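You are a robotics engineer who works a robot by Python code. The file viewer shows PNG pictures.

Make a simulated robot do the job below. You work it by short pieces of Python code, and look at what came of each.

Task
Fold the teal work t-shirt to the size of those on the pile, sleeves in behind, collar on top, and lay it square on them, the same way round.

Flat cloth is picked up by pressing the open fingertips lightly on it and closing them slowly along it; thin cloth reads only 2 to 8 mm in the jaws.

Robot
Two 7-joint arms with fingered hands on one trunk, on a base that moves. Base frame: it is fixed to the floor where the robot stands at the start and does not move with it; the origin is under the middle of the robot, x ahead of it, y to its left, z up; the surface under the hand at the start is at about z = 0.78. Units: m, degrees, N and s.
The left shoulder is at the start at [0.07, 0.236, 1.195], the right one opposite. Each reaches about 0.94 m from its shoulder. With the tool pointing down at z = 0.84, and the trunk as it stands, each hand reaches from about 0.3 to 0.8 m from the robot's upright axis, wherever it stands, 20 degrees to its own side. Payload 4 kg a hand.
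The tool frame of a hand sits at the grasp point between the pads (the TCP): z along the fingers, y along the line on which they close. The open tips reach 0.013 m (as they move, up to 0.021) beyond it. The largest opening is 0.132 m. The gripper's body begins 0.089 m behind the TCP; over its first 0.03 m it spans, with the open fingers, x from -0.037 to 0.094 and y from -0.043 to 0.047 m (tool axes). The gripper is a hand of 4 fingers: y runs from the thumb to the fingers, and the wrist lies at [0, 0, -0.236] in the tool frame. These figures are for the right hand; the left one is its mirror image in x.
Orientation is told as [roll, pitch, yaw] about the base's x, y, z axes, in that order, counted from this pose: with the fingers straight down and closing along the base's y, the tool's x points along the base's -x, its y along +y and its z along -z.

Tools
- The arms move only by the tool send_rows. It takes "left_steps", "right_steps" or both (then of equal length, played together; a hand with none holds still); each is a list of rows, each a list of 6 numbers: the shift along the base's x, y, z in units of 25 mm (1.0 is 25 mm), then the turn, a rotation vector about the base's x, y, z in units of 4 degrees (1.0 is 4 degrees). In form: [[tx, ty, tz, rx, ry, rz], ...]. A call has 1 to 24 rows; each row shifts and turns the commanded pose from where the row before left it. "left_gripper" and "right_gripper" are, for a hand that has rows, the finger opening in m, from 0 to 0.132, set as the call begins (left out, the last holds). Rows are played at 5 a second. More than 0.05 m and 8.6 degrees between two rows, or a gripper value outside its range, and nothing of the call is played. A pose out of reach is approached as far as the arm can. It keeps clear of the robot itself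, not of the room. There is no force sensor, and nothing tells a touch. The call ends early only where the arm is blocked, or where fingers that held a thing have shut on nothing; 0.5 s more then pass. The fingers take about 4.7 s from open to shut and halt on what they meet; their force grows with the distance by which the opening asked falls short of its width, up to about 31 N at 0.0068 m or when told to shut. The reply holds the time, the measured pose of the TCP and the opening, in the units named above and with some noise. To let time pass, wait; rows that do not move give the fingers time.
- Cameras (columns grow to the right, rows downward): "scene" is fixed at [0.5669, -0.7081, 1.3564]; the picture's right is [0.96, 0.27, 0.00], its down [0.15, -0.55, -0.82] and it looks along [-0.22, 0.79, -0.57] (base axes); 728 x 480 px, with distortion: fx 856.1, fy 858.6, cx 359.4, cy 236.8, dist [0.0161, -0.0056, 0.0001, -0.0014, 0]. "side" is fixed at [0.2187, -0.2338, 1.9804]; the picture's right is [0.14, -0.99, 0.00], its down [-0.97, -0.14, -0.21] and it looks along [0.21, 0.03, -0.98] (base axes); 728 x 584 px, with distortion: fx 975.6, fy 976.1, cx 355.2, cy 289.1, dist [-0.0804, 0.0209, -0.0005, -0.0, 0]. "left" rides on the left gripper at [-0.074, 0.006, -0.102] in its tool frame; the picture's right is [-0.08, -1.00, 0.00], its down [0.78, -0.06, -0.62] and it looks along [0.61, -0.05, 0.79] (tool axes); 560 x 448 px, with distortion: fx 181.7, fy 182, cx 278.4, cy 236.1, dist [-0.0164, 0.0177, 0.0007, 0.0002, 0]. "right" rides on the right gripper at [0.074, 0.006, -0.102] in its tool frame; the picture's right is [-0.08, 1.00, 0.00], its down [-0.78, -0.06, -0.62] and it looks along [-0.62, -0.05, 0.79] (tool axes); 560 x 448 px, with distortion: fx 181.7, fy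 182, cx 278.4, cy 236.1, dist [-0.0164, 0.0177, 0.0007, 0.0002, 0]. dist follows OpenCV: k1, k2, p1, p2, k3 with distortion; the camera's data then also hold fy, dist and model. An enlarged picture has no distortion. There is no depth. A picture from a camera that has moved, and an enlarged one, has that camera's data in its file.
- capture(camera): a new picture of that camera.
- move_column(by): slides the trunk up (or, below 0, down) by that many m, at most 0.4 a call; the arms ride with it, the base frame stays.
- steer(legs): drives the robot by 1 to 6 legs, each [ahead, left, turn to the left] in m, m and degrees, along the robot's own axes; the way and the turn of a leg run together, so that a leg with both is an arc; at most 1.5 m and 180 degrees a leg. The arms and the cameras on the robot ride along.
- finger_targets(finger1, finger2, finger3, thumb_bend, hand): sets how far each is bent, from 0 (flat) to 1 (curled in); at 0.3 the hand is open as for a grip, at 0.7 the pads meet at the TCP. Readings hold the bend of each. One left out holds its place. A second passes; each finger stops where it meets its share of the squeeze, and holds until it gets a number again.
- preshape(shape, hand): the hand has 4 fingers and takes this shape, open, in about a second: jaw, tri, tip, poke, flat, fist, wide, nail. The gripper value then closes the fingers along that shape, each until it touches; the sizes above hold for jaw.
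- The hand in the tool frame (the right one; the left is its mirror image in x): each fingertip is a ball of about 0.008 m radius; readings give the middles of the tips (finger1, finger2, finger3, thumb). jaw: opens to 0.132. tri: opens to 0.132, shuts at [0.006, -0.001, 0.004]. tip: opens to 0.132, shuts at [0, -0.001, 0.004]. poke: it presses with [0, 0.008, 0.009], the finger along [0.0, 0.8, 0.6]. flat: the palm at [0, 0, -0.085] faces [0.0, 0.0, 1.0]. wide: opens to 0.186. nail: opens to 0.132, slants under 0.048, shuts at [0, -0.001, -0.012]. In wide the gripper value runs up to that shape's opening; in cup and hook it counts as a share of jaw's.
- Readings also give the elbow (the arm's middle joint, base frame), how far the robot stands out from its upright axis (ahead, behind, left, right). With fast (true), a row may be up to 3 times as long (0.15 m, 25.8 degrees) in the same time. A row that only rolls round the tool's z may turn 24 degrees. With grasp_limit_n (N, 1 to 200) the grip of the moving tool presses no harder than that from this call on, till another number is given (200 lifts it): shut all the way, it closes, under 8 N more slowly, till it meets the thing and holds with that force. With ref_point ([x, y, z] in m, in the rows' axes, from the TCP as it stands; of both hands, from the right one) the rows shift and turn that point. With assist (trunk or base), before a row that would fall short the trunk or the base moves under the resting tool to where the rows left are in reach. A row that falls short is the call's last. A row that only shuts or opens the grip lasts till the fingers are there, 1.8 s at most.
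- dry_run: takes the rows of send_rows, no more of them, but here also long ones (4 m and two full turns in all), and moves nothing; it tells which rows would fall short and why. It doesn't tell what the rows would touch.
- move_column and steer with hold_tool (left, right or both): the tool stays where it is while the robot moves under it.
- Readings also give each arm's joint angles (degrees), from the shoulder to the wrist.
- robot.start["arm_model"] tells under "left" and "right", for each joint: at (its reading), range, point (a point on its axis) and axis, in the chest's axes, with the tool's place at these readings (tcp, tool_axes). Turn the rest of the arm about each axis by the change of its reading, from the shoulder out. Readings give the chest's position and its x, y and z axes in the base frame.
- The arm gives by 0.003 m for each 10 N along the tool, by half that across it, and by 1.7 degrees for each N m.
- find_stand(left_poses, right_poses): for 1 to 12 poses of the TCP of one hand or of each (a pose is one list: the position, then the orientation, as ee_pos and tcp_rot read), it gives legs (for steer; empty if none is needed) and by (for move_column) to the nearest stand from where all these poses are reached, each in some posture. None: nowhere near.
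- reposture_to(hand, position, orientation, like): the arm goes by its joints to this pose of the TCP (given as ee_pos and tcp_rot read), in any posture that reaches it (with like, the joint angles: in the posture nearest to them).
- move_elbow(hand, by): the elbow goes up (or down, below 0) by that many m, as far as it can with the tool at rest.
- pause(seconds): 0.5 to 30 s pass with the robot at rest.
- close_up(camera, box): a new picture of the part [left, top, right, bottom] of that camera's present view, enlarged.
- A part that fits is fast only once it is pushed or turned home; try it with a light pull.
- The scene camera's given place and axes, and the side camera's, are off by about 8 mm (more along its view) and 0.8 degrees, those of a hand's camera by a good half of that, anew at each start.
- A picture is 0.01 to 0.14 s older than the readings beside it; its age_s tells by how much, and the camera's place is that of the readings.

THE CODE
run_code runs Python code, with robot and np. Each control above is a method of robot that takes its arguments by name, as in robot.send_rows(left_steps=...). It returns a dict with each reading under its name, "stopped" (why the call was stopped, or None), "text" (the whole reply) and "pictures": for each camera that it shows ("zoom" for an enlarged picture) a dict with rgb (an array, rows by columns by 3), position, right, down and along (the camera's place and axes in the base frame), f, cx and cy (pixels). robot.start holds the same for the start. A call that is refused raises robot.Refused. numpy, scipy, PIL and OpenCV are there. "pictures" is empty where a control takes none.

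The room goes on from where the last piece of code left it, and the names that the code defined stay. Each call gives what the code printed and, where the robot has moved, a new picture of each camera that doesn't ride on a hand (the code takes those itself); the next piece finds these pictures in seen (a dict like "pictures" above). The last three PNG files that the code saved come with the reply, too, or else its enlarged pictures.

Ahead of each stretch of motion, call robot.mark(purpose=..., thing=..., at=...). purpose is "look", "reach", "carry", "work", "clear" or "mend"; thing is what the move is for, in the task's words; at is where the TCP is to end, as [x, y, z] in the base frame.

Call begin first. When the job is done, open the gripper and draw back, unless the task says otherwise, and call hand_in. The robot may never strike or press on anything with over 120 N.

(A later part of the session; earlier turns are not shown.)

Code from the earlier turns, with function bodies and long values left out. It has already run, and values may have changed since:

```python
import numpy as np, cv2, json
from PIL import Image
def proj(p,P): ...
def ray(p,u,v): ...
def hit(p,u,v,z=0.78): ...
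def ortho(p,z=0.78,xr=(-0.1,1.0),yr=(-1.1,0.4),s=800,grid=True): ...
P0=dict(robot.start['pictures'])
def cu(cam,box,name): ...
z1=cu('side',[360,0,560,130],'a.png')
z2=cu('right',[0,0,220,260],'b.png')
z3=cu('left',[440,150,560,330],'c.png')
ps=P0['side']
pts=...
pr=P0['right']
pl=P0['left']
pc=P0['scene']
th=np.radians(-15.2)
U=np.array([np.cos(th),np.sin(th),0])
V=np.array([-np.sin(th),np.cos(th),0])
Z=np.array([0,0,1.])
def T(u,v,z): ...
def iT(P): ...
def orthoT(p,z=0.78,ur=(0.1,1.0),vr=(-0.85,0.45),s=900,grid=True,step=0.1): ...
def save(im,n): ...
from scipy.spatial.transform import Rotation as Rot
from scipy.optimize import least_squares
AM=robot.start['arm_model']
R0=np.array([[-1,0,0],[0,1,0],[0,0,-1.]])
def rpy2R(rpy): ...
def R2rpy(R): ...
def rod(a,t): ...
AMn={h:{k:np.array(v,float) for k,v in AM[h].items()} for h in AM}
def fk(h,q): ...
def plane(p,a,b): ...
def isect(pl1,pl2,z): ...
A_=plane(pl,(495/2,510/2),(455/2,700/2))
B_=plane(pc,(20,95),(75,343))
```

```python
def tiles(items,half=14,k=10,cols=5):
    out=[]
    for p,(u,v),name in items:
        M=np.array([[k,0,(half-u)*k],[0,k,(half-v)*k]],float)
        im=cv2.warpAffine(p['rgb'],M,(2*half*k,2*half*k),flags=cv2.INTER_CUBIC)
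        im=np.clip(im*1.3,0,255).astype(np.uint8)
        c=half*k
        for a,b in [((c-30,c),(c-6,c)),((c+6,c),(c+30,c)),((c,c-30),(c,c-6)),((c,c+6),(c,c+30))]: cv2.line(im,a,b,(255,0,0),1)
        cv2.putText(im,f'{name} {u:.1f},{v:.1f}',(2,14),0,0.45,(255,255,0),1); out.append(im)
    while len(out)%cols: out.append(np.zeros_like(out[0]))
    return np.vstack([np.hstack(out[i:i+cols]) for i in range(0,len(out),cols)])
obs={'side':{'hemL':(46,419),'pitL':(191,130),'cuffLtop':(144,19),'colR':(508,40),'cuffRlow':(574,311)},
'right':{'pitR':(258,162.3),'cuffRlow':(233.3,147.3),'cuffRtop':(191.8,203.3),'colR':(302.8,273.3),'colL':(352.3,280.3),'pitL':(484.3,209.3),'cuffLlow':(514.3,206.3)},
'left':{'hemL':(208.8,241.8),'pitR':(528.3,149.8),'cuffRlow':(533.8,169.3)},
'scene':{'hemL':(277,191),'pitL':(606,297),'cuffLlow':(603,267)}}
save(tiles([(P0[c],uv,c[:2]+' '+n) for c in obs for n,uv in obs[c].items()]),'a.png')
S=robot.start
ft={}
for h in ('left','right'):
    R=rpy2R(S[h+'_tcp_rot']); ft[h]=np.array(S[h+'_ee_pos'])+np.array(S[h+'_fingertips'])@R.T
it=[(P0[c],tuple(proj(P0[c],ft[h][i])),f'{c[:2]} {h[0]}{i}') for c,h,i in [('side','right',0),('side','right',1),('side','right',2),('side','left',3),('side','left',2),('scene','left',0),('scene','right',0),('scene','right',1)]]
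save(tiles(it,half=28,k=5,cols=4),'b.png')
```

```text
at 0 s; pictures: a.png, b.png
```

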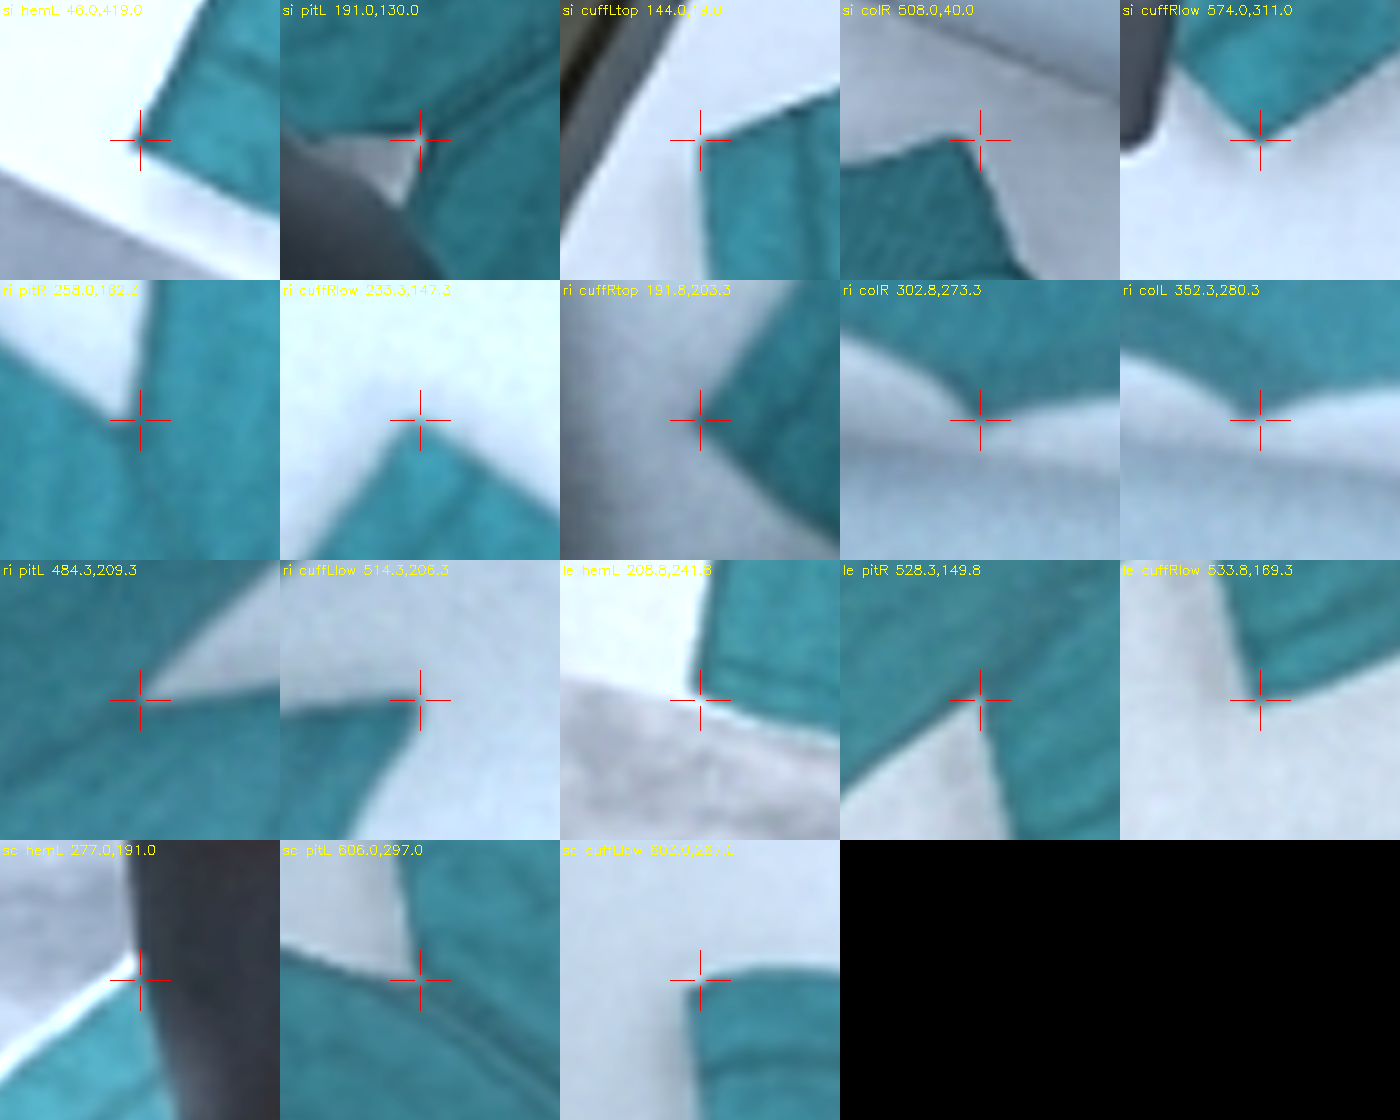

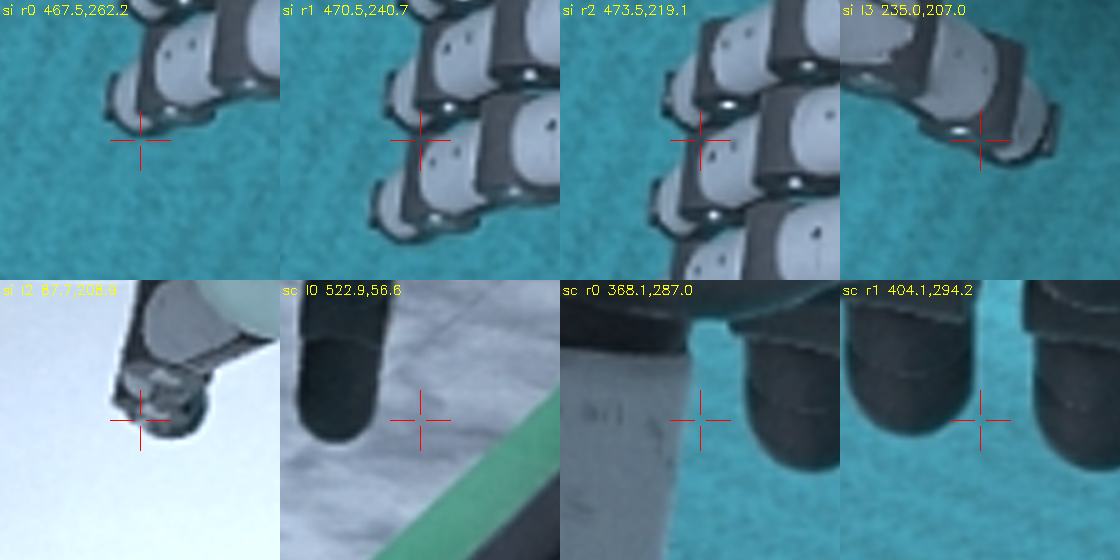

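```python
obs={'side':{'hemL':(45.2,419.6),'pitL':(190.7,129.5),'cuffLtop':(143.7,19.5),'colR':(506.2,39.2),'cuffRlow':(574,311.5)},
'right':{'pitR':(256.3,162.6),'cuffRlow':(232.8,147.0),'cuffRtop':(191.0,203.3),'colR':(302.5,274),'colL':(352,280.5),'pitL':(484.3,209.3),'cuffLlow':(514.3,206.5)},
'left':{'hemL':(207.6,241.2),'pitR':(528.3,149.2),'cuffRlow':(532.8,170.2)},
'scene':{'pitL':(605.7,297),'cuffLlow':(601.2,267.3)}}
known={'side':[(ft['right'][0],(469.5,254.5)),(ft['right'][1],(472,233)),(ft['right'][2],(475,211.5)),(ft['left'][3],(241,205)),(ft['left'][2],(93,203))],
'scene':[(ft['left'][0],(505.8,53)),(ft['right'][0],(390,284.5)),(ft['right'][1],(427,291))]}
def adj(p,x):
    q=dict(p); R=Rot.from_rotvec(x[3:6]).as_matrix(); q['position']=p['position']+x[:3]
    for k in ('right','down','along'): q[k]=R@p[k]
    return q
cams=['side','right','left','scene']; names=sorted({n for c in obs for n in obs[c]})
x0=np.zeros(24+2*len(names)+1); x0[-1]=0.78
for i,n in enumerate(names):
    c=[c for c in cams if n in obs[c]][0]; x0[24+2*i:26+2*i]=hit(P0[c],*obs[c][n])[:2]
def res(x):
    r=[]
    for j,c in enumerate(cams):
        q=adj(P0[c],x[6*j:6*j+6]); sp,sa=(0.008,0.8) if c in('side','scene') else (0.004,0.4)
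        r+=list(x[6*j:6*j+3]/sp)+list(x[6*j+3:6*j+6]/np.radians(sa))
        for n,uv in obs[c].items():
            i=names.index(n); r+=list((proj(q,[x[24+2*i],x[25+2*i],x[-1]])-uv)/0.7)
        for Pk,uv in known.get(c,[]): r+=list((proj(q,Pk)-uv)/(4 if c=='side' else 7))
    r.append((x[-1]-0.781)/0.004); return np.array(r)
sol=least_squares(res,x0); print(sol.cost,sol.x[-1]); 
CAL={c:sol.x[6*j:6*j+6] for j,c in enumerate(cams)}
for c in cams: print(c,CAL[c][:3].round(4),np.degrees(CAL[c][3:]).round(2))
PA={c:adj(P0[c],CAL[c]) for c in cams}
KP={n:np.r_[sol.x[24+2*i:26+2*i],0.78] for i,n in enumerate(names)}
KP['hemR']=hit(PA['side'],419,582)
for a,b in [('hemL','pitL'),('hemR','pitR'),('hemR','hemL'),('pitR','pitL')]:
    d=KP[b]-KP[a]; print(a,b,np.degrees(np.arctan2(d[1],d[0])).round(2),np.linalg.norm(d).round(4))
th=np.radians(-15.7);U=np.array([np.cos(th),np.sin(th),0]);V=np.array([-np.sin(th),np.cos(th),0])
for n in KP: print(n,iT(KP[n]).round(4))
save(orthoT(PA['side'],ur=(0.15,0.95),vr=(-0.65,0.45),s=1100,step=0.05),'a.png')
save(orthoT(PA['right'],z=0.78,ur=(0.35,0.95),vr=(-0.85,-0.15),s=1400,step=0.05),'b.png')
save(orthoT(PA['right'],z=0.83,ur=(0.35,0.95),vr=(-0.85,-0.15),s=1400,step=0.05),'c.png')
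```

```text
20.81918445690781 0.7806348322099577
side [ 0.0007 -0.0011  0.0057] [0.19 0.53 0.12]
right [-0.0019 -0.0001 -0.0025] [-0.34  0.16  0.11]
left [-0.0066 -0.0038 -0.0009] [-0.07  0.38  0.01]
scene [-0.0198 -0.0116  0.0031] [ 0.28 -0.93 -1.78]
hemL pitL -15.84 0.4142
hemR pitR -16.12 0.4015
hemR hemL 75.53 0.5
pitR pitL 74.06 0.5018
colL [0.89   0.0479 0.78  ]
colR [ 0.8926 -0.1078  0.78  ]
cuffLlow [0.5869 0.2724 0.78  ]
cuffLtop [0.7227 0.351  0.78  ]
cuffRlow [ 0.5841 -0.3252  0.78  ]
cuffRtop [ 0.7168 -0.4102  0.78  ]
hemL [0.1918 0.2236 0.78  ]
pitL [0.606  0.2225 0.78  ]
pitR [ 0.604  -0.2793  0.78  ]
hemR [ 0.2025 -0.2763  0.78  ]
at 0 s; pictures: a.png, b.png, c.png
```

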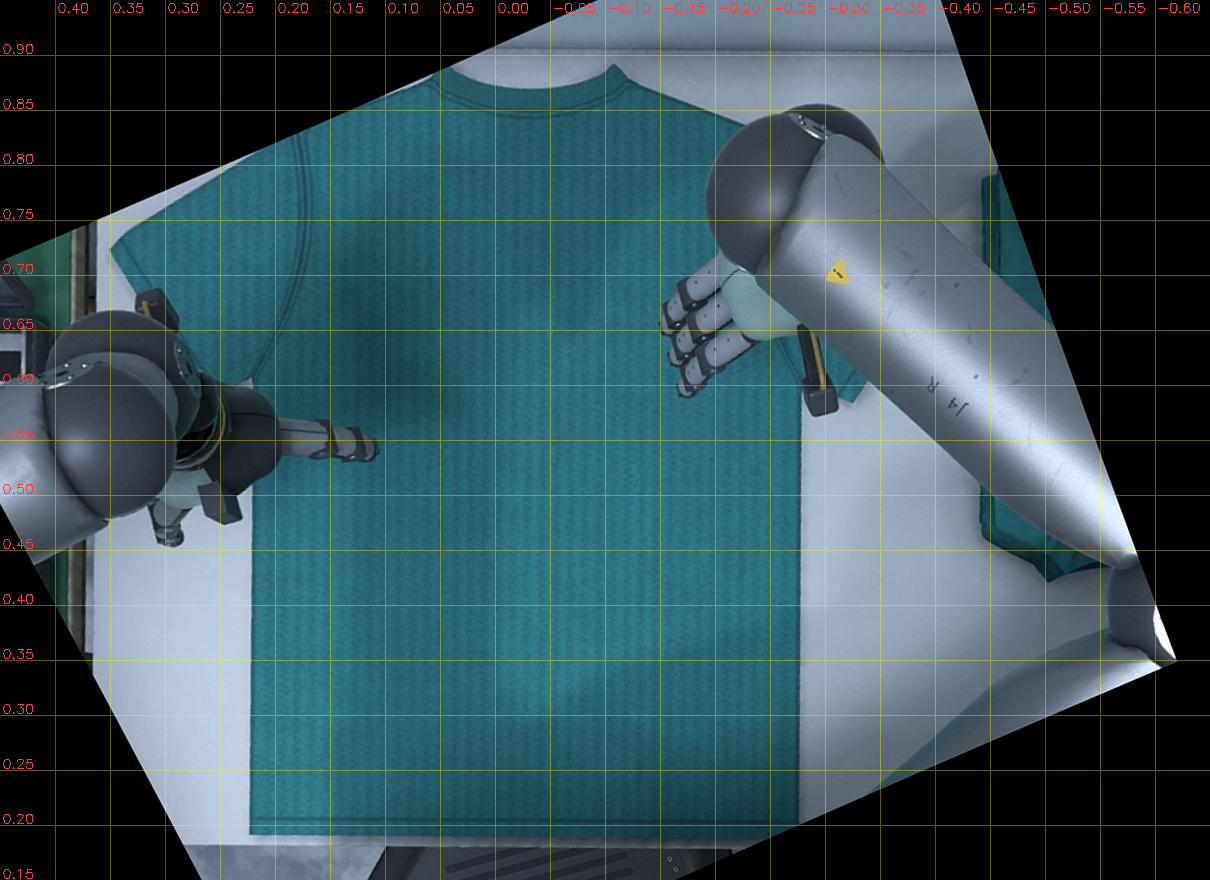

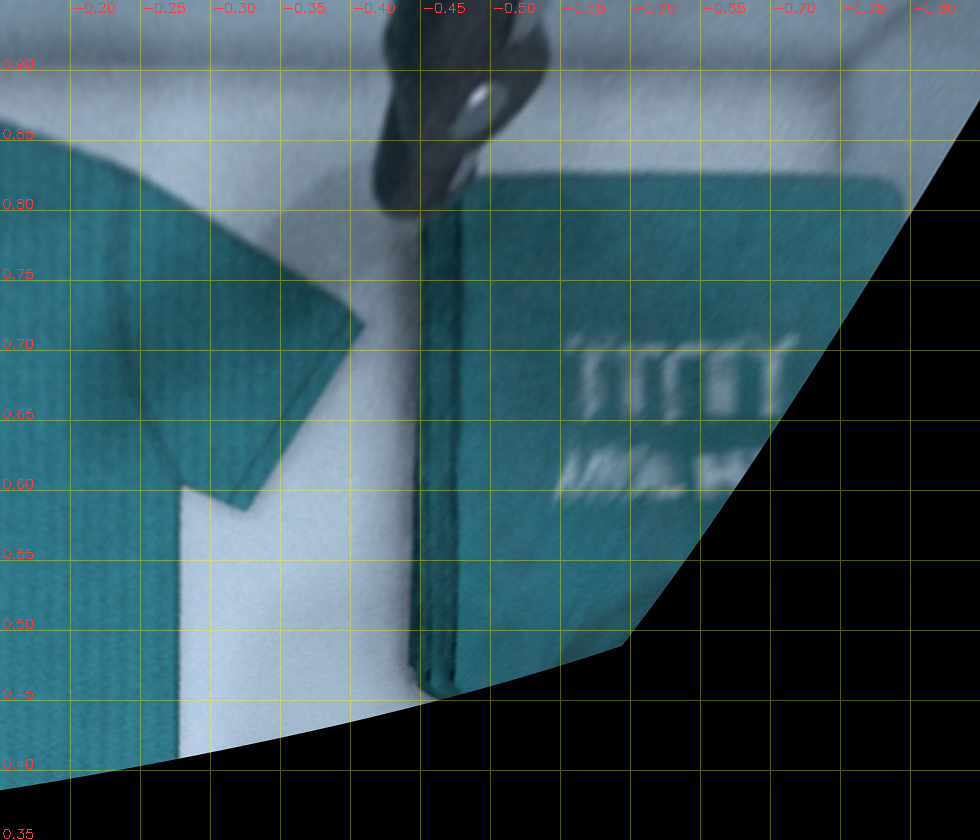

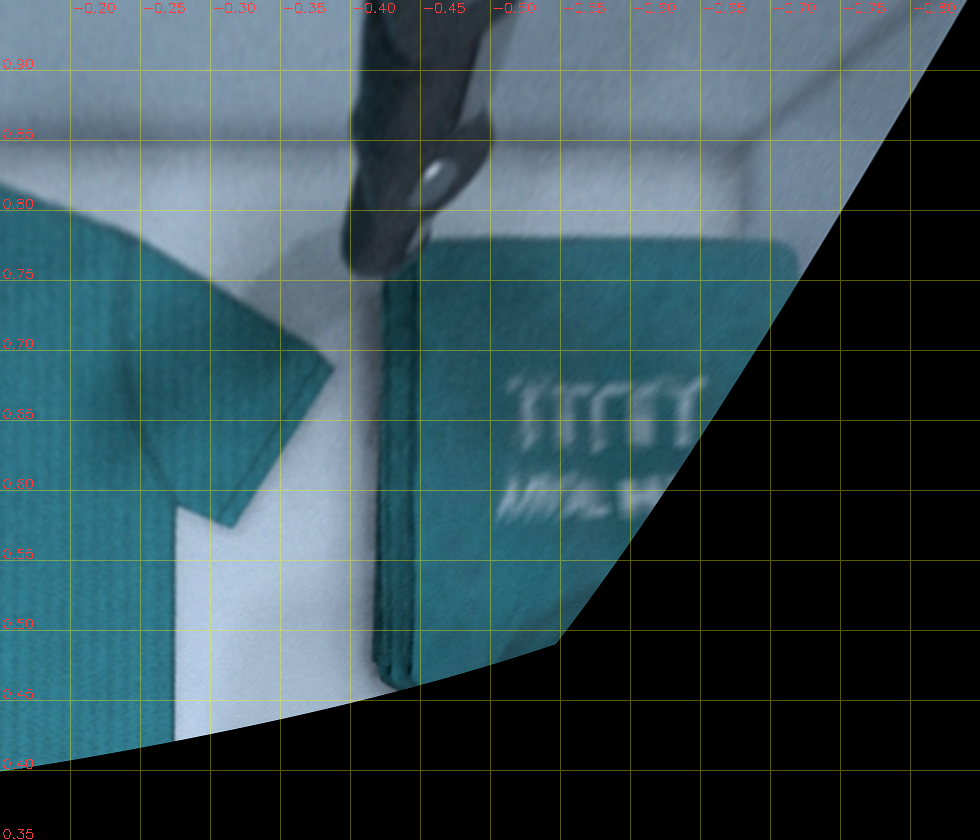

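```python
TH=np.degrees(th)
def Rz(d): return Rot.from_euler('z',d,degrees=True).as_matrix()
def toolR(yaw,tu=0,tv=0):
    # yaw relative to the table; tu/tv: wrist leans toward +u / +v (degrees)
    rv=np.radians(tu)*V-np.radians(tv)*U
    return Rot.from_rotvec(rv).as_matrix()@Rz(TH+yaw)@R0
def chest_of(st):  # (u,v,heading rel. table, chest z)
    return T(st[0],st[1],st[3]),Rz(TH+st[2])
def ik(h,p,R,st,q0=None,w=0.002):
    c,Rc=chest_of(st); pl_=Rc.T@(p-c); Rl=Rc.T@R; m=AMn[h]
    q0=m['at'] if q0 is None else np.array(q0,float)
    lo,hi=m['range'][:,0]+1,m['range'][:,1]-1
    def f(q):
        a,b,_=fk(h,q); return np.r_[(a-pl_)*100,Rot.from_matrix(b@Rl.T).as_rotvec()*20,(q-q0)*w*0.1]
    s=least_squares(f,np.clip(q0,lo+.1,hi-.1),bounds=(lo,hi),max_nfev=60)
    a,b,pts=fk(h,s.x)
    return s.x,np.linalg.norm(a-pl_),np.degrees(Rot.from_matrix(b@Rl.T).magnitude()),np.array([iT(c+Rc@k) for k in pts])
for h in AM:
    q=AMn[h]['at'].copy(); q[3]=2; pts=fk(h,q)[2]; print(h,'max shoulder-wrist',np.linalg.norm(pts[5]-pts[1]))
def cur(h,r): return np.array(r[h+'_ee_pos'],float),rpy2R(r[h+'_tcp_rot'])
def rows_of(p0,Ra,poses):
    rows=[]
    for p,R in poses:
        rows.append([float(x) for x in np.r_[(p-p0)/0.025,Rot.from_matrix(R@Ra.T).as_rotvec(degrees=True)/4]]); p0,Ra=p,R
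    return rows
def rel(st,p,R):
    c,Rc=chest_of(st); q=Rc.T@(p-c); q[2]+=1.195; return q,Rc.T@R
def test(st,L,Rr):
    l=rows_of(*cur('left',S),[rel(st,*x) for x in L]); r=rows_of(*cur('right',S),[rel(st,*x) for x in Rr])
    return robot.dry_run(left_steps=l,right_steps=r)['text']
zg=0.80
for st in [(0.03,-0.15,55,1.15),(0.0,-0.1,45,1.15),(0.05,-0.18,65,1.195)]:
  print('stand',st)
  for h,yaws,pp in [('left',(0,180),[(0.235,0.19),(0.235,0.04)]),('right',(0,180),[(0.70,0.29),(0.70,-0.06)])]:
    for y in yaws:
        q=None
        for u,v in pp:
            q,e,a,pts=ik(h,T(u,v,zg),toolR(y),st,q); print(h,y,(u,v),q.round(0),round(e,3),round(a,1),pts[3].round(2))
  print(test(st,[(T(0.235,0.19,zg),toolR(180)),(T(0.235,0.04,zg),toolR(180))],[(T(0.70,0.29,zg),toolR(0)),(T(0.70,-0.06,zg),toolR(0))]))
```

```text
left max shoulder-wrist 0.6660067310020383
right max shoulder-wrist 0.6554217309121209
stand (0.03, -0.15, 55, 1.15)
left 0 (0.235, 0.19) [ 117.    6. -127.  118.  -48.   10. -128.] 0.0 0.0 [0.05 0.31 1.29]
left 0 (0.235, 0.04) [ 110.   -9. -112.  123.  -59.    4. -106.] 0.0 0.0 [0.12 0.26 1.26]
left 180 (0.235, 0.19) [ 105.   13. -113.  117.  -66.    4.   47.] 0.0 0.0 [0.03 0.34 1.23]
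left 180 (0.235, 0.04) [ 101.   -6. -105.  122.  -71.    1.   72.] 0.0 0.0 [0.12 0.28 1.21]
right 0 (0.7, 0.29) [-65. 146.  34.  79. -34.  21. 106.] 0.063 18.4 [ 0.57 -0.1   1.25]
right 0 (0.7, -0.06) [-41. 127.   5. 101. -44.  19.  90.] 0.0 0.0 [ 0.58 -0.26  1.29]
right 180 (0.7, 0.29) [-65. 146.  34.  79. -34.  21. -74.] 0.063 18.4 [ 0.57 -0.1   1.25]
right 180 (0.7, -0.06) [-41. 127.   5. 101. -44.  19. -90.] 0.0 0.0 [ 0.58 -0.26  1.29]
right hand would fall short: row 1, 2 (row 1: joint 1, 2 at its end (1 is at the shoulder); short by 0.143 m and 23.0 degrees; another posture of the arm reaches the last pose; with assist the robot looks for a place from which the rows are in reach)
left fingertips at the last pose, as now bent (base frame): [[0.198, -0.082, 0.841], [0.211, -0.1, 0.841], [0.225, -0.119, 0.841], [0.334, -0.014, 0.842]]
right fingertips at the last pose, as now bent (base frame): [[0.504, -0.435, 0.841], [0.517, -0.454, 0.841], [0.531, -0.473, 0.841], [0.395, -0.539, 0.842]]
stand (0.0, -0.1, 45, 1.15)
left 0 (0.235, 0.19) [ 116.    8. -126.  123.  -50.    6. -116.] 0.0 0.0 [0.09 0.36 1.29]
left 0 (0.235, 0.04) [ 104.   -8. -107.  122.  -67.    2.  -96.] 0.0 0.0 [0.17 0.29 1.22]
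left 180 (0.235, 0.19) [ 105.   14. -114.  122.  -65.    3.   60.] 0.0 0.0 [0.07 0.39 1.23]
left 180 (0.235, 0.04) [ 100.   -7. -104.  122.  -72.    1.   83.] 0.0 0.0 [0.17 0.3  1.2 ]
right 0 (0.7, 0.29) [-65. 146.  38.  83. -31.  16. 101.] 0.091 24.0 [ 0.54 -0.15  1.26]
right 0 (0.7, -0.06) [-53. 134.  16.  91. -45.  24.  83.] 0.0 0.0 [ 0.54 -0.24  1.28]
right 180 (0.7, 0.29) [-65. 146.  38.  83. -31.  16. -79.] 0.091 24.0 [ 0.54 -0.15  1.26]
right 180 (0.7, -0.06) [-53. 134.  16.  91. -45.  24. -97.] 0.0 0.0 [ 0.54 -0.24  1.28]
right hand would fall short: row 1, 2 (row 1: joint 1, 2 at its end (1 is at the shoulder); short by 0.194 m and 23.0 degrees; another posture of the arm reaches the last pose; with assist the robot looks for a place from which the rows are in reach)
left fingertips at the last pose, as now bent (base frame): [[0.195, -0.102, 0.841], [0.212, -0.119, 0.841], [0.228, -0.135, 0.841], [0.318, -0.013, 0.842]]
right fingertips at the last pose, as now bent (base frame): [[0.558, -0.397, 0.841], [0.574, -0.413, 0.841], [0.591, -0.429, 0.841], [0.469, -0.519, 0.842]]
stand (0.05, -0.18, 65, 1.195)
left 0 (0.235, 0.19) [ 113.   -3. -132.  108.  -43.   10. -138.] 0.0 0.0 [0.04 0.26 1.31]
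left 0 (0.235, 0.04) [ 106.  -13. -118.  117.  -55.    1. -118.] 0.0 0.0 [0.1  0.23 1.27]
left 180 (0.235, 0.19) [  98.    6. -114.  106.  -66.    1.   33.] 0.0 0.0 [0.   0.3  1.23]
left 180 (0.235, 0.04) [  93.   -8. -108.  116.  -72.   -5.   57.] 0.0 0.0 [0.08 0.26 1.2 ]
right 0 (0.7, 0.29) [-65. 146.  21.  77. -27.  24. 115.] 0.05 13.2 [ 0.58 -0.04  1.29]
right 0 (0.7, -0.06) [-36. 126. -15. 107. -29.  15.  98.] 0.0 0.0 [ 0.61 -0.21  1.34]
right 180 (0.7, 0.29) [-65. 146.  21.  77. -27.  24. -65.] 0.05 13.2 [ 0.58 -0.04  1.29]
right 180 (0.7, -0.06) [-36. 127. -15. 107. -29.  15. -82.] 0.0 0.0 [ 0.61 -0.21  1.34]
right hand would fall short: row 1, 2 (row 1: joint 1, 2 at its end (1 is at the shoulder); short by 0.099 m and 20.0 degrees; another posture of the arm reaches the last pose; with assist the robot looks for a place from which the rows are in reach)
left fingertips at the last pose, as now bent (base frame): [[0.2, -0.084, 0.796], [0.209, -0.105, 0.796], [0.219, -0.126, 0.796], [0.345, -0.042, 0.797]]
right fingertips at the last pose, as now bent (base frame): [[0.44, -0.485, 0.796], [0.449, -0.506, 0.796], [0.459, -0.527, 0.796], [0.314, -0.569, 0.797]]
at 0 s; pictures: scene, side
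```

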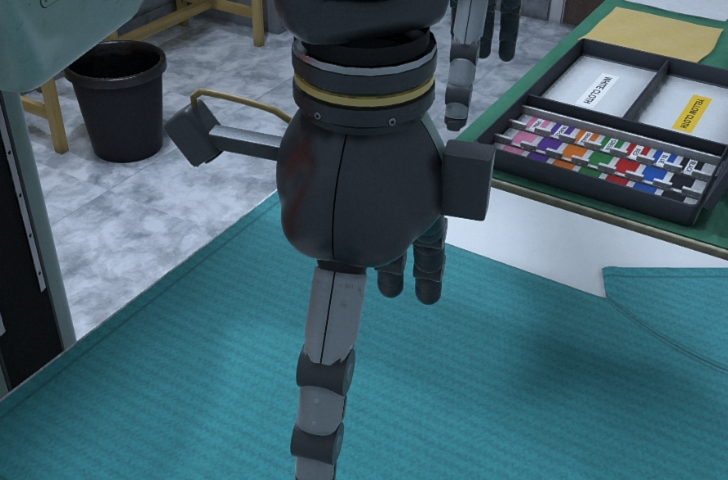

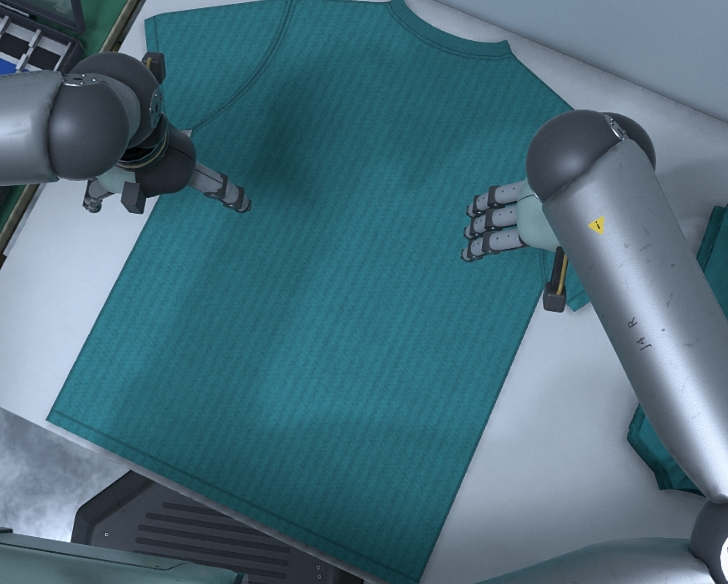

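```python
for h in AM:
    b=[]
    for e in range(2,40,2):
        q=AMn[h]['at'].copy(); q[3]=e; pts=fk(h,q)[2]; b.append(round(np.linalg.norm(pts[5]-pts[1]),3))
    print(h,b)
qR=np.array([110,15,110,90,60,20,0.]); qL=AMn['left']['at']
for st in [(0.03,-0.15,55,1.12),(0.05,-0.16,62,1.12),(0.05,-0.18,65,1.15),(0.06,-0.15,70,1.15)]:
  print('stand',st)
  for h,yaws,pp in [('left',(180,),[(0.235,0.19),(0.235,0.04)]),('right',(0,180),[(0.70,0.29),(0.70,-0.06)])]:
    for y in yaws:
        q=qR if h=='right' else qL
        for u,v in pp:
            q,e,a,pts=ik(h,T(u,v,zg),toolR(y),st,q); print(h,y,(u,v),q.round(0),round(e,3),round(a,1),pts[3].round(2),'rel',rel(st,T(u,v,zg),np.eye(3))[0].round(2))
def pose6(p,R): return [float(x) for x in np.r_[p,R2rpy(R)]]
print(robot.find_stand(left_poses=[pose6(T(0.235,v,zg),toolR(180)) for v in (0.19,0.04)],right_poses=[pose6(T(0.70,v,zg),toolR(0)) for v in (0.29,-0.06)])['text'])
print(robot.find_stand(right_poses=[pose6(T(0.235,v,zg),toolR(0)) for v in (0.19,0.04)],left_poses=[pose6(T(0.70,v,zg),toolR(180)) for v in (0.29,-0.06)])['text'])
# how near may a hand come to the chest?
for x in (0.26,0.22,0.18,0.14):
    l=rows_of(*cur('left',S),[(np.array([x,0.0,0.84]),Rz(120)@R0)])
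    print(x,robot.dry_run(left_steps=l)['text'][:200])
```

```text
left [np.float64(0.666), np.float64(0.667), np.float64(0.667), np.float64(0.668), np.float64(0.668), np.float64(0.668), np.float64(0.668), np.float64(0.667), np.float64(0.667), np.float64(0.666), np.float64(0.665), np.float64(0.664), np.float64(0.662), np.float64(0.661), np.float64(0.659), np.float64(0.657), np.float64(0.655), np.float64(0.652), np.float64(0.65)]
right [np.float64(0.655), np.float64(0.656), np.float64(0.657), np.float64(0.657), np.float64(0.657), np.float64(0.657), np.float64(0.657), np.float64(0.657), np.float64(0.656), np.float64(0.655), np.float64(0.655), np.float64(0.653), np.float64(0.652), np.float64(0.65), np.float64(0.649), np.float64(0.647), np.float64(0.645), np.float64(0.642), np.float64(0.64)]
stand (0.03, -0.15, 55, 1.12)
left 180 (0.235, 0.19) [ 108.   14. -112.  118.  -67.    8.   48.] 0.0 0.0 [0.02 0.34 1.22] rel [0.4  0.03 0.88]
left 180 (0.235, 0.04) [ 106.   -5. -103.  124.  -70.    6.   73.] 0.0 0.0 [0.11 0.28 1.21] rel [ 0.27 -0.06  0.88]
right 0 (0.7, 0.29) [106.  -5. 146.  51.  44.  40. 171.] 0.014 8.5 [0.45 0.06 1.19] rel [ 0.74 -0.3   0.88]
right 0 (0.7, -0.06) [103.  -6. 108.  99.  72.  11. 143.] 0.0 0.0 [0.45 0.05 1.19] rel [ 0.46 -0.5   0.88]
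right 180 (0.7, 0.29) [ 95.   4. 146.  24.  61.  51.  14.] 0.007 3.1 [0.49 0.03 1.13] rel [ 0.74 -0.3   0.88]
right 180 (0.7, -0.06) [103.  -6. 108.  99.  72.  11. -37.] 0.0 0.0 [0.45 0.05 1.19] rel [ 0.46 -0.5   0.88]
stand (0.05, -0.16, 62, 1.12)
left 180 (0.235, 0.19) [ 108.   10. -110.  115.  -67.    9.   42.] 0.0 0.0 [0.   0.32 1.22] rel [0.4  0.   0.88]
left 180 (0.235, 0.04) [ 106.   -7. -102.  124.  -70.    6.   68.] 0.0 0.0 [0.09 0.27 1.21] rel [ 0.26 -0.07  0.88]
right 0 (0.7, 0.29) [109.   0. 146.  58.  43.  41. 171.] 0.008 4.7 [0.46 0.08 1.21] rel [ 0.7  -0.36  0.88]
right 0 (0.7, -0.06) [113.   2. 115. 108.  59.  14. 133.] 0.0 0.0 [0.47 0.06 1.24] rel [ 0.39 -0.53  0.88]
right 180 (0.7, 0.29) [ 99.   6. 140.  34.  64.  46.  15.] 0.0 0.0 [0.5  0.06 1.15] rel [ 0.7  -0.36  0.88]
right 180 (0.7, -0.06) [102.  -2. 104. 106.  74.   8. -42.] 0.0 0.0 [0.46 0.08 1.19] rel [ 0.39 -0.53  0.88]
stand (0.05, -0.18, 65, 1.15)
left 180 (0.235, 0.19) [ 103.    7. -112.  109.  -67.    6.   35.] 0.0 0.0 [-0.01  0.3   1.22] rel [ 0.41 -0.01  0.85]
left 180 (0.235, 0.04) [ 100.   -7. -104.  119.  -71.    1.   60.] 0.0 0.0 [0.07 0.25 1.2 ] rel [ 0.28 -0.07  0.85]
right 0 (0.7, 0.29) [105.   3. 146.  55.  42.  40. 171.] 0.009 5.2 [0.47 0.07 1.22] rel [ 0.7  -0.39  0.85]
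right 0 (0.7, -0.06) [110.   5. 117. 107.  58.  11. 135.] 0.0 0.0 [0.48 0.05 1.25] rel [ 0.38 -0.54  0.85]
right 180 (0.7, 0.29) [ 96.  10. 145.  32.  58.  49.  12.] 0.0 0.0 [0.5  0.06 1.16] rel [ 0.7  -0.39  0.85]
right 180 (0.7, -0.06) [101.   1. 108. 105.  70.   6. -41.] 0.0 0.0 [0.47 0.07 1.21] rel [ 0.38 -0.54  0.85]
stand (0.06, -0.15, 70, 1.15)
left 180 (0.235, 0.19) [ 103.    1. -110.  109.  -67.    6.   37.] 0.0 0.0 [-0.    0.31  1.22] rel [ 0.38 -0.05  0.85]
left 180 (0.235, 0.04) [ 100.  -14. -103.  119.  -72.    1.   62.] 0.0 0.0 [0.08 0.26 1.2 ] rel [ 0.24 -0.1   0.85]
right 0 (0.7, 0.29) [109.   9. 146.  65.  40.  40. 168.] 0.0 0.0 [0.48 0.12 1.24] rel [ 0.63 -0.45  0.85]
right 0 (0.7, -0.06) [112.  13. 114. 113.  55.   9. 125.] 0.0 0.0 [0.51 0.09 1.27] rel [ 0.3  -0.57  0.85]
right 180 (0.7, 0.29) [102.   4. 128.  57.  62.  30.   5.] 0.0 0.0 [0.47 0.14 1.2 ] rel [ 0.63 -0.45  0.85]
right 180 (0.7, -0.06) [102.  10. 106. 112.  69.   4. -51.] 0.0 0.0 [0.5  0.11 1.21] rel [ 0.3  -0.57  0.85]
legs: [[0.075, 0.0, 0.0], [0.0, 0.0, 30.0]]
by: 0.1
legs: None
by: None
0.26 every row is in reach
left fingertips at the last pose, as now bent (base frame): [[0.183, -0.016, 0.836], [0.195, -0.036, 0.836], [0.206, -0.056, 0.836], [0.325, 0.039, 0.837]]
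0.22 every row is in reach
left fingertips at the last pose, as now bent (base frame): [[0.143, -0.016, 0.836], [0.155, -0.036, 0.836], [0.166, -0.056, 0.836], [0.285, 0.039, 0.837]]
0.18 left hand would fall short: row 1 (row 1: the arm would meet the robot's body; short by 0.016 m and 5.0 degrees; the last pose is in reach with the trunk moved by 0.1 m; with assist the robot looks fo
0.14 left hand would fall short: row 1 (row 1: the arm would meet the robot's body; short by 0.065 m and 19.0 degrees; the last pose is in reach with the trunk moved by 0.15 m; with assist the robot looks
at 0 s; pictures: scene, side
```

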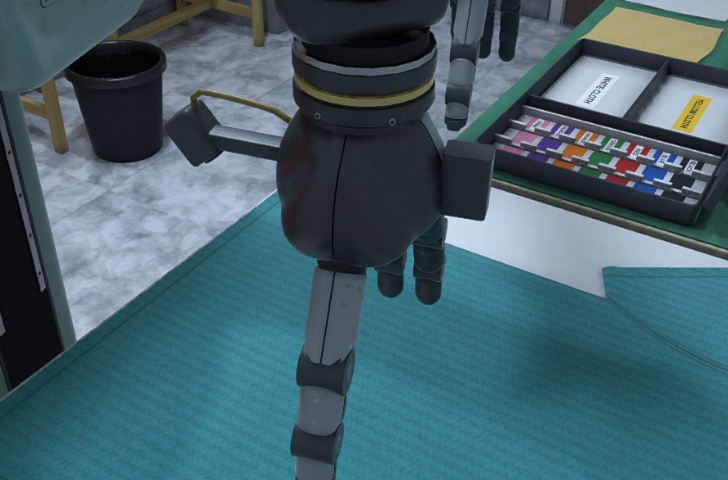

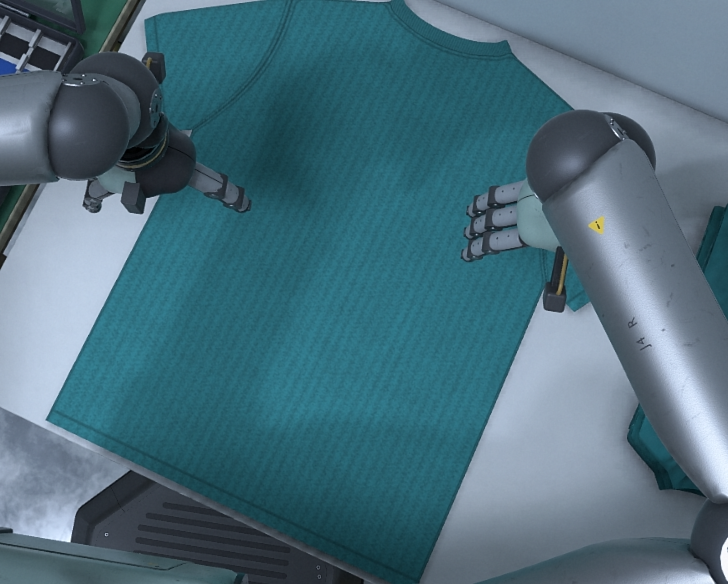

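```python
qR=np.array([115,20,-115,90,-60,20,90.])
for st in [(0.06,-0.10,58,1.195),(0.07,-0.12,62,1.195),(0.06,-0.06,50,1.195)]:
  print('stand',st)
  for h,pp in [('left',[(0.235,0.19,zg),(0.235,0.11,0.87),(0.235,0.05,zg),(0.235,0.0,0.81)]),('right',[(0.70,0.29,0.88),(0.70,0.29,zg),(0.70,0.11,0.98),(0.70,-0.06,zg),(0.70,-0.12,zg)])]:
        q=qR if h=='right' else qL
        for u,v,z in pp:
            q,e,a,pts=ik(h,T(u,v,z),toolR(0),st,q); print(h,(u,v,z),q.round(0),round(e,3),round(a,1),pts[3].round(2),'rel',rel(st,T(u,v,z),np.eye(3))[0].round(2))
  l=rows_of(*cur('left',S),[rel(st,T(0.235,v,z),toolR(0)) for v,z in [(0.19,0.86),(0.19,zg),(0.11,0.87),(0.05,zg),(0.02,zg),(0.0,0.81),(0.0,0.88)]])
  print(robot.dry_run(left_steps=l)['text'][:300])
```

```text
stand (0.06, -0.1, 58, 1.195)
left (0.235, 0.19, 0.8) [ 111.   -1. -127.  122.  -47.    1. -123.] 0.0 0.0 [0.09 0.35 1.3 ] rel [0.34 0.01 0.8 ]
left (0.235, 0.11, 0.87) [ 119.   -6. -113.  129.  -52.    7. -106.] 0.0 0.0 [0.11 0.3  1.35] rel [ 0.27 -0.04  0.87]
left (0.235, 0.05, 0.8) [ 109.  -20. -117.  124.  -52.   -2. -100.] 0.0 0.0 [0.18 0.26 1.29] rel [ 0.22 -0.07  0.8 ]
left (0.235, 0.0, 0.81) [  96.  -22. -107.  122.  -70.   -5.  -96.] 0.0 0.0 [0.19 0.26 1.22] rel [ 0.18 -0.1   0.81]
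right (0.7, 0.29, 0.88) [ 105.   25. -133.   55.  -67.   32.   89.] 0.0 0.0 [0.57 0.03 1.26] rel [ 0.67 -0.34  0.88]
right (0.7, 0.29, 0.8) [  96.   24. -133.   51.  -60.   29.   90.] 0.0 0.0 [0.57 0.05 1.21] rel [ 0.67 -0.34  0.8 ]
right (0.7, 0.11, 0.98) [ 132.   55. -135.   93.  -80.   22.   89.] 0.0 0.0 [ 0.62 -0.16  1.32] rel [ 0.52 -0.43  0.98]
right (0.7, -0.06, 0.8) [ 126.   87. -143.  106.  -73.   -3.   76.] 0.0 0.0 [ 0.61 -0.31  1.2 ] rel [ 0.37 -0.52  0.8 ]
right (0.7, -0.12, 0.8) [ 124.  100. -133.  107.  -82.   -8.   66.] 0.0 0.0 [ 0.58 -0.37  1.16] rel [ 0.32 -0.55  0.8 ]
left hand would fall short: row 6, 7 (row 6: the arm would meet the robot's body; short by 0.02 m and 0.0 degrees; the last pose is in reach with the trunk moved by 0.15 m; with assist the robot looks for a place from which the rows are in reach)
left fingertips at the last pose, as now bent (base f
stand (0.07, -0.12, 62, 1.195)
left (0.235, 0.19, 0.8) [ 112.   -2. -128.  119.  -46.    2. -128.] 0.0 0.0 [0.08 0.32 1.31] rel [ 0.35 -0.    0.8 ]
left (0.235, 0.11, 0.87) [ 120.   -6. -114.  128.  -51.    8. -112.] 0.0 0.0 [0.09 0.29 1.35] rel [ 0.28 -0.04  0.87]
left (0.235, 0.05, 0.8) [ 110.  -19. -118.  124.  -51.   -2. -105.] 0.0 0.0 [0.16 0.25 1.29] rel [ 0.23 -0.07  0.8 ]
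left (0.235, 0.0, 0.81) [ 101.  -22. -109.  123.  -65.   -4.  -99.] 0.0 0.0 [0.17 0.25 1.25] rel [ 0.18 -0.09  0.81]
right (0.7, 0.29, 0.88) [ 106.   30. -132.   57.  -68.   29.   91.] 0.0 0.0 [0.59 0.03 1.26] rel [ 0.66 -0.36  0.88]
right (0.7, 0.29, 0.8) [  97.   28. -132.   54.  -61.   27.   92.] 0.0 0.0 [0.58 0.04 1.21] rel [ 0.66 -0.36  0.8 ]
right (0.7, 0.11, 0.98) [ 134.   59. -136.   96.  -81.   20.   91.] 0.0 0.0 [ 0.63 -0.17  1.32] rel [ 0.5  -0.45  0.98]
right (0.7, -0.06, 0.8) [ 127.   93. -140.  108.  -78.   -6.   77.] 0.0 0.0 [ 0.62 -0.32  1.18] rel [ 0.35 -0.53  0.8 ]
right (0.7, -0.12, 0.8) [ 112.  104. -123.  110.  -82.   -9.   69.] 0.0 0.0 [ 0.59 -0.37  1.16] rel [ 0.3  -0.56  0.8 ]
left hand would fall short: row 6, 7 (row 6: the arm would meet the robot's body; short by 0.013 m and 0.0 degrees; the last pose is in reach with the trunk moved by 0.15 m; with assist the robot looks for a place from which the rows are in reach)
left fingertips at the last pose, as now bent (base 
stand (0.06, -0.06, 50, 1.195)
left (0.235, 0.19, 0.8) [ 110.    1. -126.  129.  -50.   -4. -111.] 0.0 0.0 [0.15 0.39 1.3 ] rel [0.3  0.03 0.8 ]
left (0.235, 0.11, 0.87) [ 117.   -6. -110.  134.  -55.    5.  -93.] 0.0 0.0 [0.17 0.34 1.34] rel [ 0.24 -0.02  0.87]
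left (0.235, 0.05, 0.8) [ 108.  -21. -116.  127.  -54.   -4.  -88.] 0.0 0.0 [0.23 0.28 1.28] rel [ 0.2  -0.06  0.8 ]
left (0.235, 0.0, 0.81) [  86.  -22. -103.  122.  -82.   -9.  -86.] 0.0 0.0 [0.24 0.28 1.17] rel [ 0.16 -0.1   0.81]
right (0.7, 0.29, 0.88) [ 104.   18. -131.   54.  -67.   32.   87.] 0.0 0.0 [0.56 0.04 1.26] rel [ 0.68 -0.27  0.88]
right (0.7, 0.29, 0.8) [  95.   17. -131.   49.  -61.   29.   88.] 0.0 0.0 [0.56 0.05 1.21] rel [ 0.68 -0.27  0.8 ]
right (0.7, 0.11, 0.98) [ 128.   49. -132.   93.  -77.   24.   87.] 0.0 0.0 [ 0.6  -0.16  1.33] rel [ 0.54 -0.38  0.98]
right (0.7, -0.06, 0.8) [ 120.   77. -142.  105.  -67.    1.   75.] 0.0 0.0 [ 0.6  -0.3   1.23] rel [ 0.41 -0.49  0.8 ]
right (0.7, -0.12, 0.8) [ 124.   89. -139.  106.  -75.   -4.   66.] 0.0 0.0 [ 0.57 -0.36  1.19] rel [ 0.37 -0.53  0.8 ]
left hand would fall short: row 5, 6, 7 (row 5: the arm would meet the robot's body; short by 0.025 m and 0.0 degrees; the last pose is in reach with the trunk moved by 0.15 m; with assist the robot looks for a place from which the rows are in reach)
left fingertips at the last pose, as now bent (ba
at 0 s; pictures: scene, side
```

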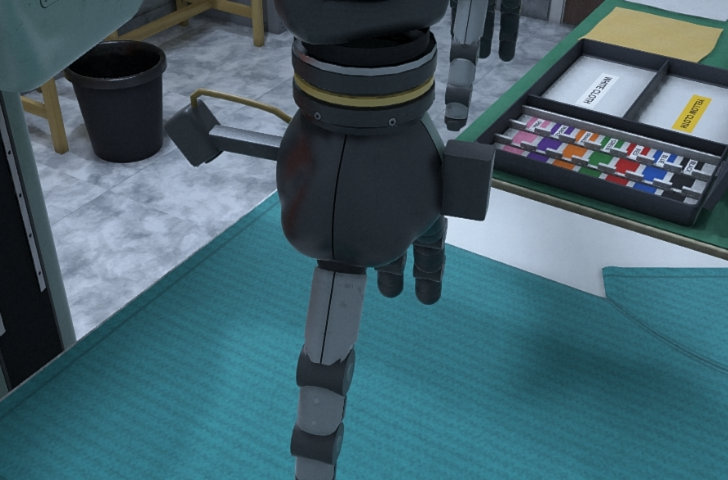

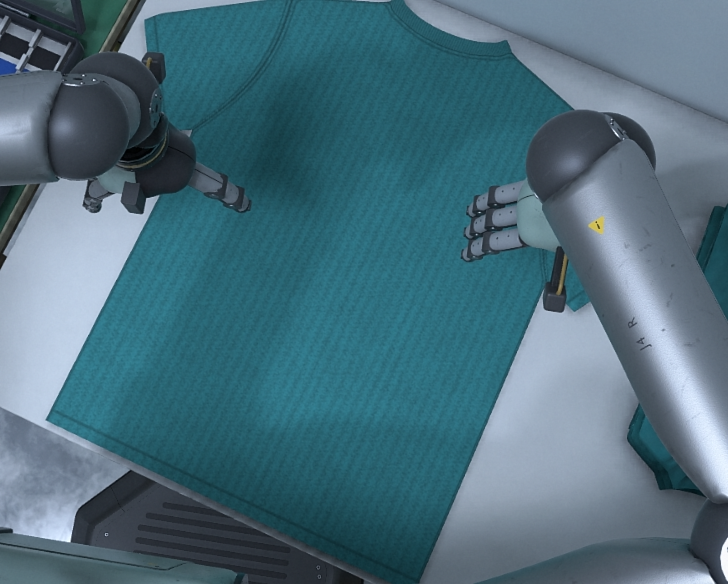

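```python
def show(r,keys=('time_s','stopped','robot x, y, heading')):
    print({k:r.get(k) for k in keys})
    if 'robot x, y, heading' in r:
        x,y,a=r['robot x, y, heading']; print(' stand',iT([x,y,0])[:2].round(3),round(a-TH,1),'chest z',r['chest position'][2])
    for h in ('left','right'):
        p,R=cur(h,r); print(' ',h,'tcp',iT(p).round(4),'rot',(Rot.from_matrix(Rz(-TH)@R@R0.T).as_euler('xyz',degrees=True)).round(1),'w',r[h+'_width'],'elbow',iT(r[h+'_elbow']).round(2),'q',r[h+'_joint angles'])
def leg_to(r,u,v,hd):
    x,y,a=r['robot x, y, heading']; d=Rz(-a)@(T(u,v,0)-np.array([x,y,0])); t=np.radians(TH+hd-a)
    A=np.eye(2) if abs(t)<1e-4 else np.array([[np.sin(t),np.cos(t)-1],[1-np.cos(t),np.sin(t)]])/t
    w=np.linalg.solve(A,d[:2]); return [float(w[0]),float(w[1]),float(np.degrees(t))]
robot.mark(purpose='reach',thing='left sleeve and hem corner of the teal t-shirt',at=[float(x) for x in T(0.70,0.29,0.80)])
lg=leg_to(S,0.065,-0.115,60); print(lg)
last=robot.steer(legs=[lg]); show(last); print(last['text'])
```

```text
[-0.02105935831396192, -0.13392939437847068, 44.099999999999994]
{'time_s': 2.4, 'stopped': None, 'robot x, y, heading': [0.0318, -0.133, 44.4]}
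 stand [ 0.067 -0.119] 60.1 chest z 1.1951
  left tcp [0.3041 0.3077 1.0333] rot [ 0.5 -0.1 60.2] w 0.1317 elbow [0.01 0.31 1.41] q [131.1, 8.0, -115.7, 99.7, -64.6, 36.6, -89.3]
  right tcp [0.6404 0.1105 1.0396] rot [ 0.   0.4 59.9] w 0.1319 elbow [ 0.59 -0.18  1.4 ] q [-28.5, 131.8, 30.2, 106.6, -73.3, 32.6, 42.8]
time_s: 2.4
left_ee_pos: [0.376, 0.2139, 1.0333]
left_tcp_rot: [0.5, -0.1, 44.5]
left_width: 0.1317
left_shape: jaw
left_bend: [0.3, 0.3, 0.3, 0.3]
left_fingertips: [[-0.0234, 0.0738, 0.0056], [-0.0002, 0.0739, 0.0048], [0.0229, 0.074, 0.0051], [0.0003, -0.0754, 0.0042]]
left_joint angles: [131.1, 8.0, -115.7, 99.7, -64.6, 36.6, -89.3]
left_elbow: [0.095, 0.2919, 1.4139]
right_ee_pos: [0.6464, -0.0669, 1.0396]
right_tcp_rot: [0.0, 0.4, 44.2]
right_width: 0.1319
right_shape: jaw
right_bend: [0.3, 0.3, 0.3, 0.3]
right_fingertips: [[0.023, 0.0742, 0.005], [0.0004, 0.0738, 0.0052], [-0.0224, 0.0735, 0.005], [0.0003, -0.0746, 0.0043]]
right_joint angles: [-28.5, 131.8, 30.2, 106.6, -73.3, 32.6, 42.8]
right_elbow: [0.5181, -0.3291, 1.3961]
trunk travel left (down, up): [-0.674, 0.266]
robot x, y, heading: [0.0318, -0.133, 44.4]
stands out: [0.58, 0.29, 0.32, 0.57]
chest position: [0.0335, -0.128, 1.1951]
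chest axes: [[0.7148, 0.6993, -0.0031], [-0.6993, 0.7148, 0.0011], [0.003, 0.0014, 1.0]]
at 2 s; pictures: scene, side
```

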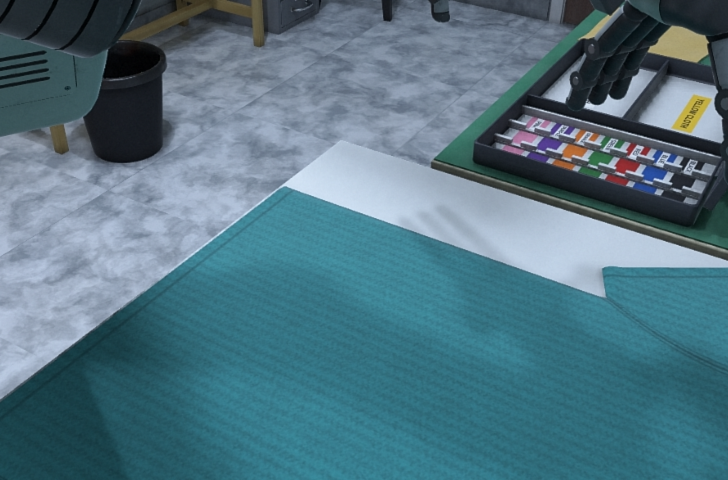

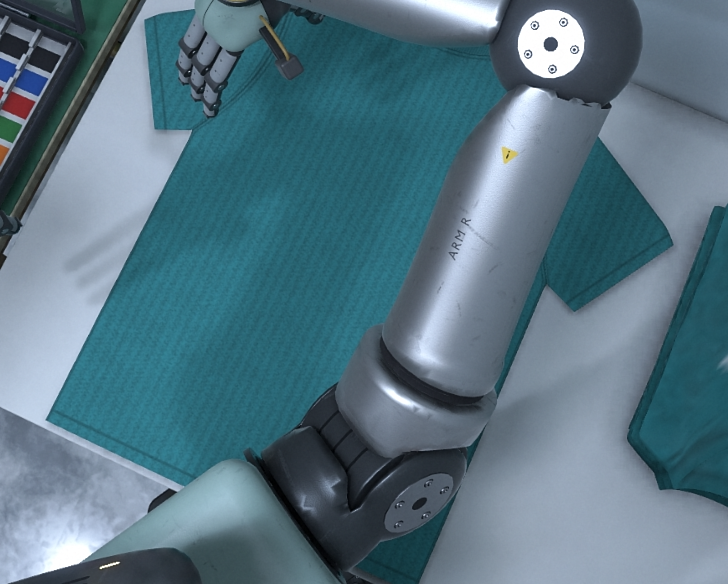

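```python
def stand_of(r):
    c=iT(r['chest position']); return (c[0],c[1],r['robot x, y, heading'][2]-TH,c[2])
st=stand_of(last)
q1,e,a,pts=ik('right',T(0.70,0.285,0.89),toolR(0),st,qR); print(q1.round(0),e,a)
q0=np.array(last['right_joint angles']); c,Rc=chest_of(st)
for s in np.linspace(0,1,11):
    p,R,pts=fk('right',q0+(q1-q0)*s); print(round(s,1),iT(c+Rc@p).round(2),'wrist',iT(c+Rc@pts[5]).round(2),'elbow',iT(c+Rc@pts[3]).round(2))
def cap(c):
    p=robot.capture(camera=c)['pictures'][c]
    return adj(p,CAL[c]) if c in('side','scene') else p
save(orthoT(cap('right'),ur=(0.45,0.95),vr=(-0.15,0.5),s=1500,step=0.05),'a.png')
save(orthoT(cap('left'),ur=(0.1,0.6),vr=(-0.15,0.5),s=1500,step=0.05),'b.png')
save(orthoT(cap('side'),z=0.83,ur=(0.35,0.9),vr=(-0.7,-0.2),s=1500,step=0.05),'c.png')
```

```text
[ 106.   28. -132.   57.  -68.   30.   90.] 7.120313272090525e-08 3.3807972519829326e-05
0.0 [0.64 0.11 1.04] wrist [0.64 0.11 1.28] elbow [ 0.59 -0.18  1.4 ]
0.1 [0.71 0.05 1.04] wrist [0.72 0.02 1.27] elbow [ 0.59 -0.25  1.37]
0.2 [ 0.74 -0.    1.  ] wrist [ 0.77 -0.06  1.23] elbow [ 0.6  -0.31  1.32]
0.3 [ 0.75 -0.02  0.94] wrist [ 0.8  -0.1   1.16] elbow [ 0.61 -0.33  1.26]
0.4 [ 0.72 -0.    0.87] wrist [ 0.8  -0.1   1.07] elbow [ 0.62 -0.32  1.19]
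0.5 [0.68 0.05 0.82] wrist [ 0.79 -0.05  1.  ] elbow [ 0.63 -0.28  1.14]
0.6 [0.64 0.11 0.78] wrist [0.77 0.02 0.96] elbow [ 0.64 -0.22  1.12]
0.7 [0.61 0.16 0.77] wrist [0.74 0.1  0.95] elbow [ 0.64 -0.15  1.12]
0.8 [0.6  0.21 0.77] wrist [0.72 0.18 0.98] elbow [ 0.63 -0.08  1.15]
0.9 [0.63 0.25 0.81] wrist [0.7  0.24 1.04] elbow [ 0.61 -0.02  1.2 ]
1.0 [0.7  0.28 0.89] wrist [0.7  0.29 1.13] elbow [0.58 0.02 1.27]
at 2 s; pictures: a.png, b.png, c.png
```

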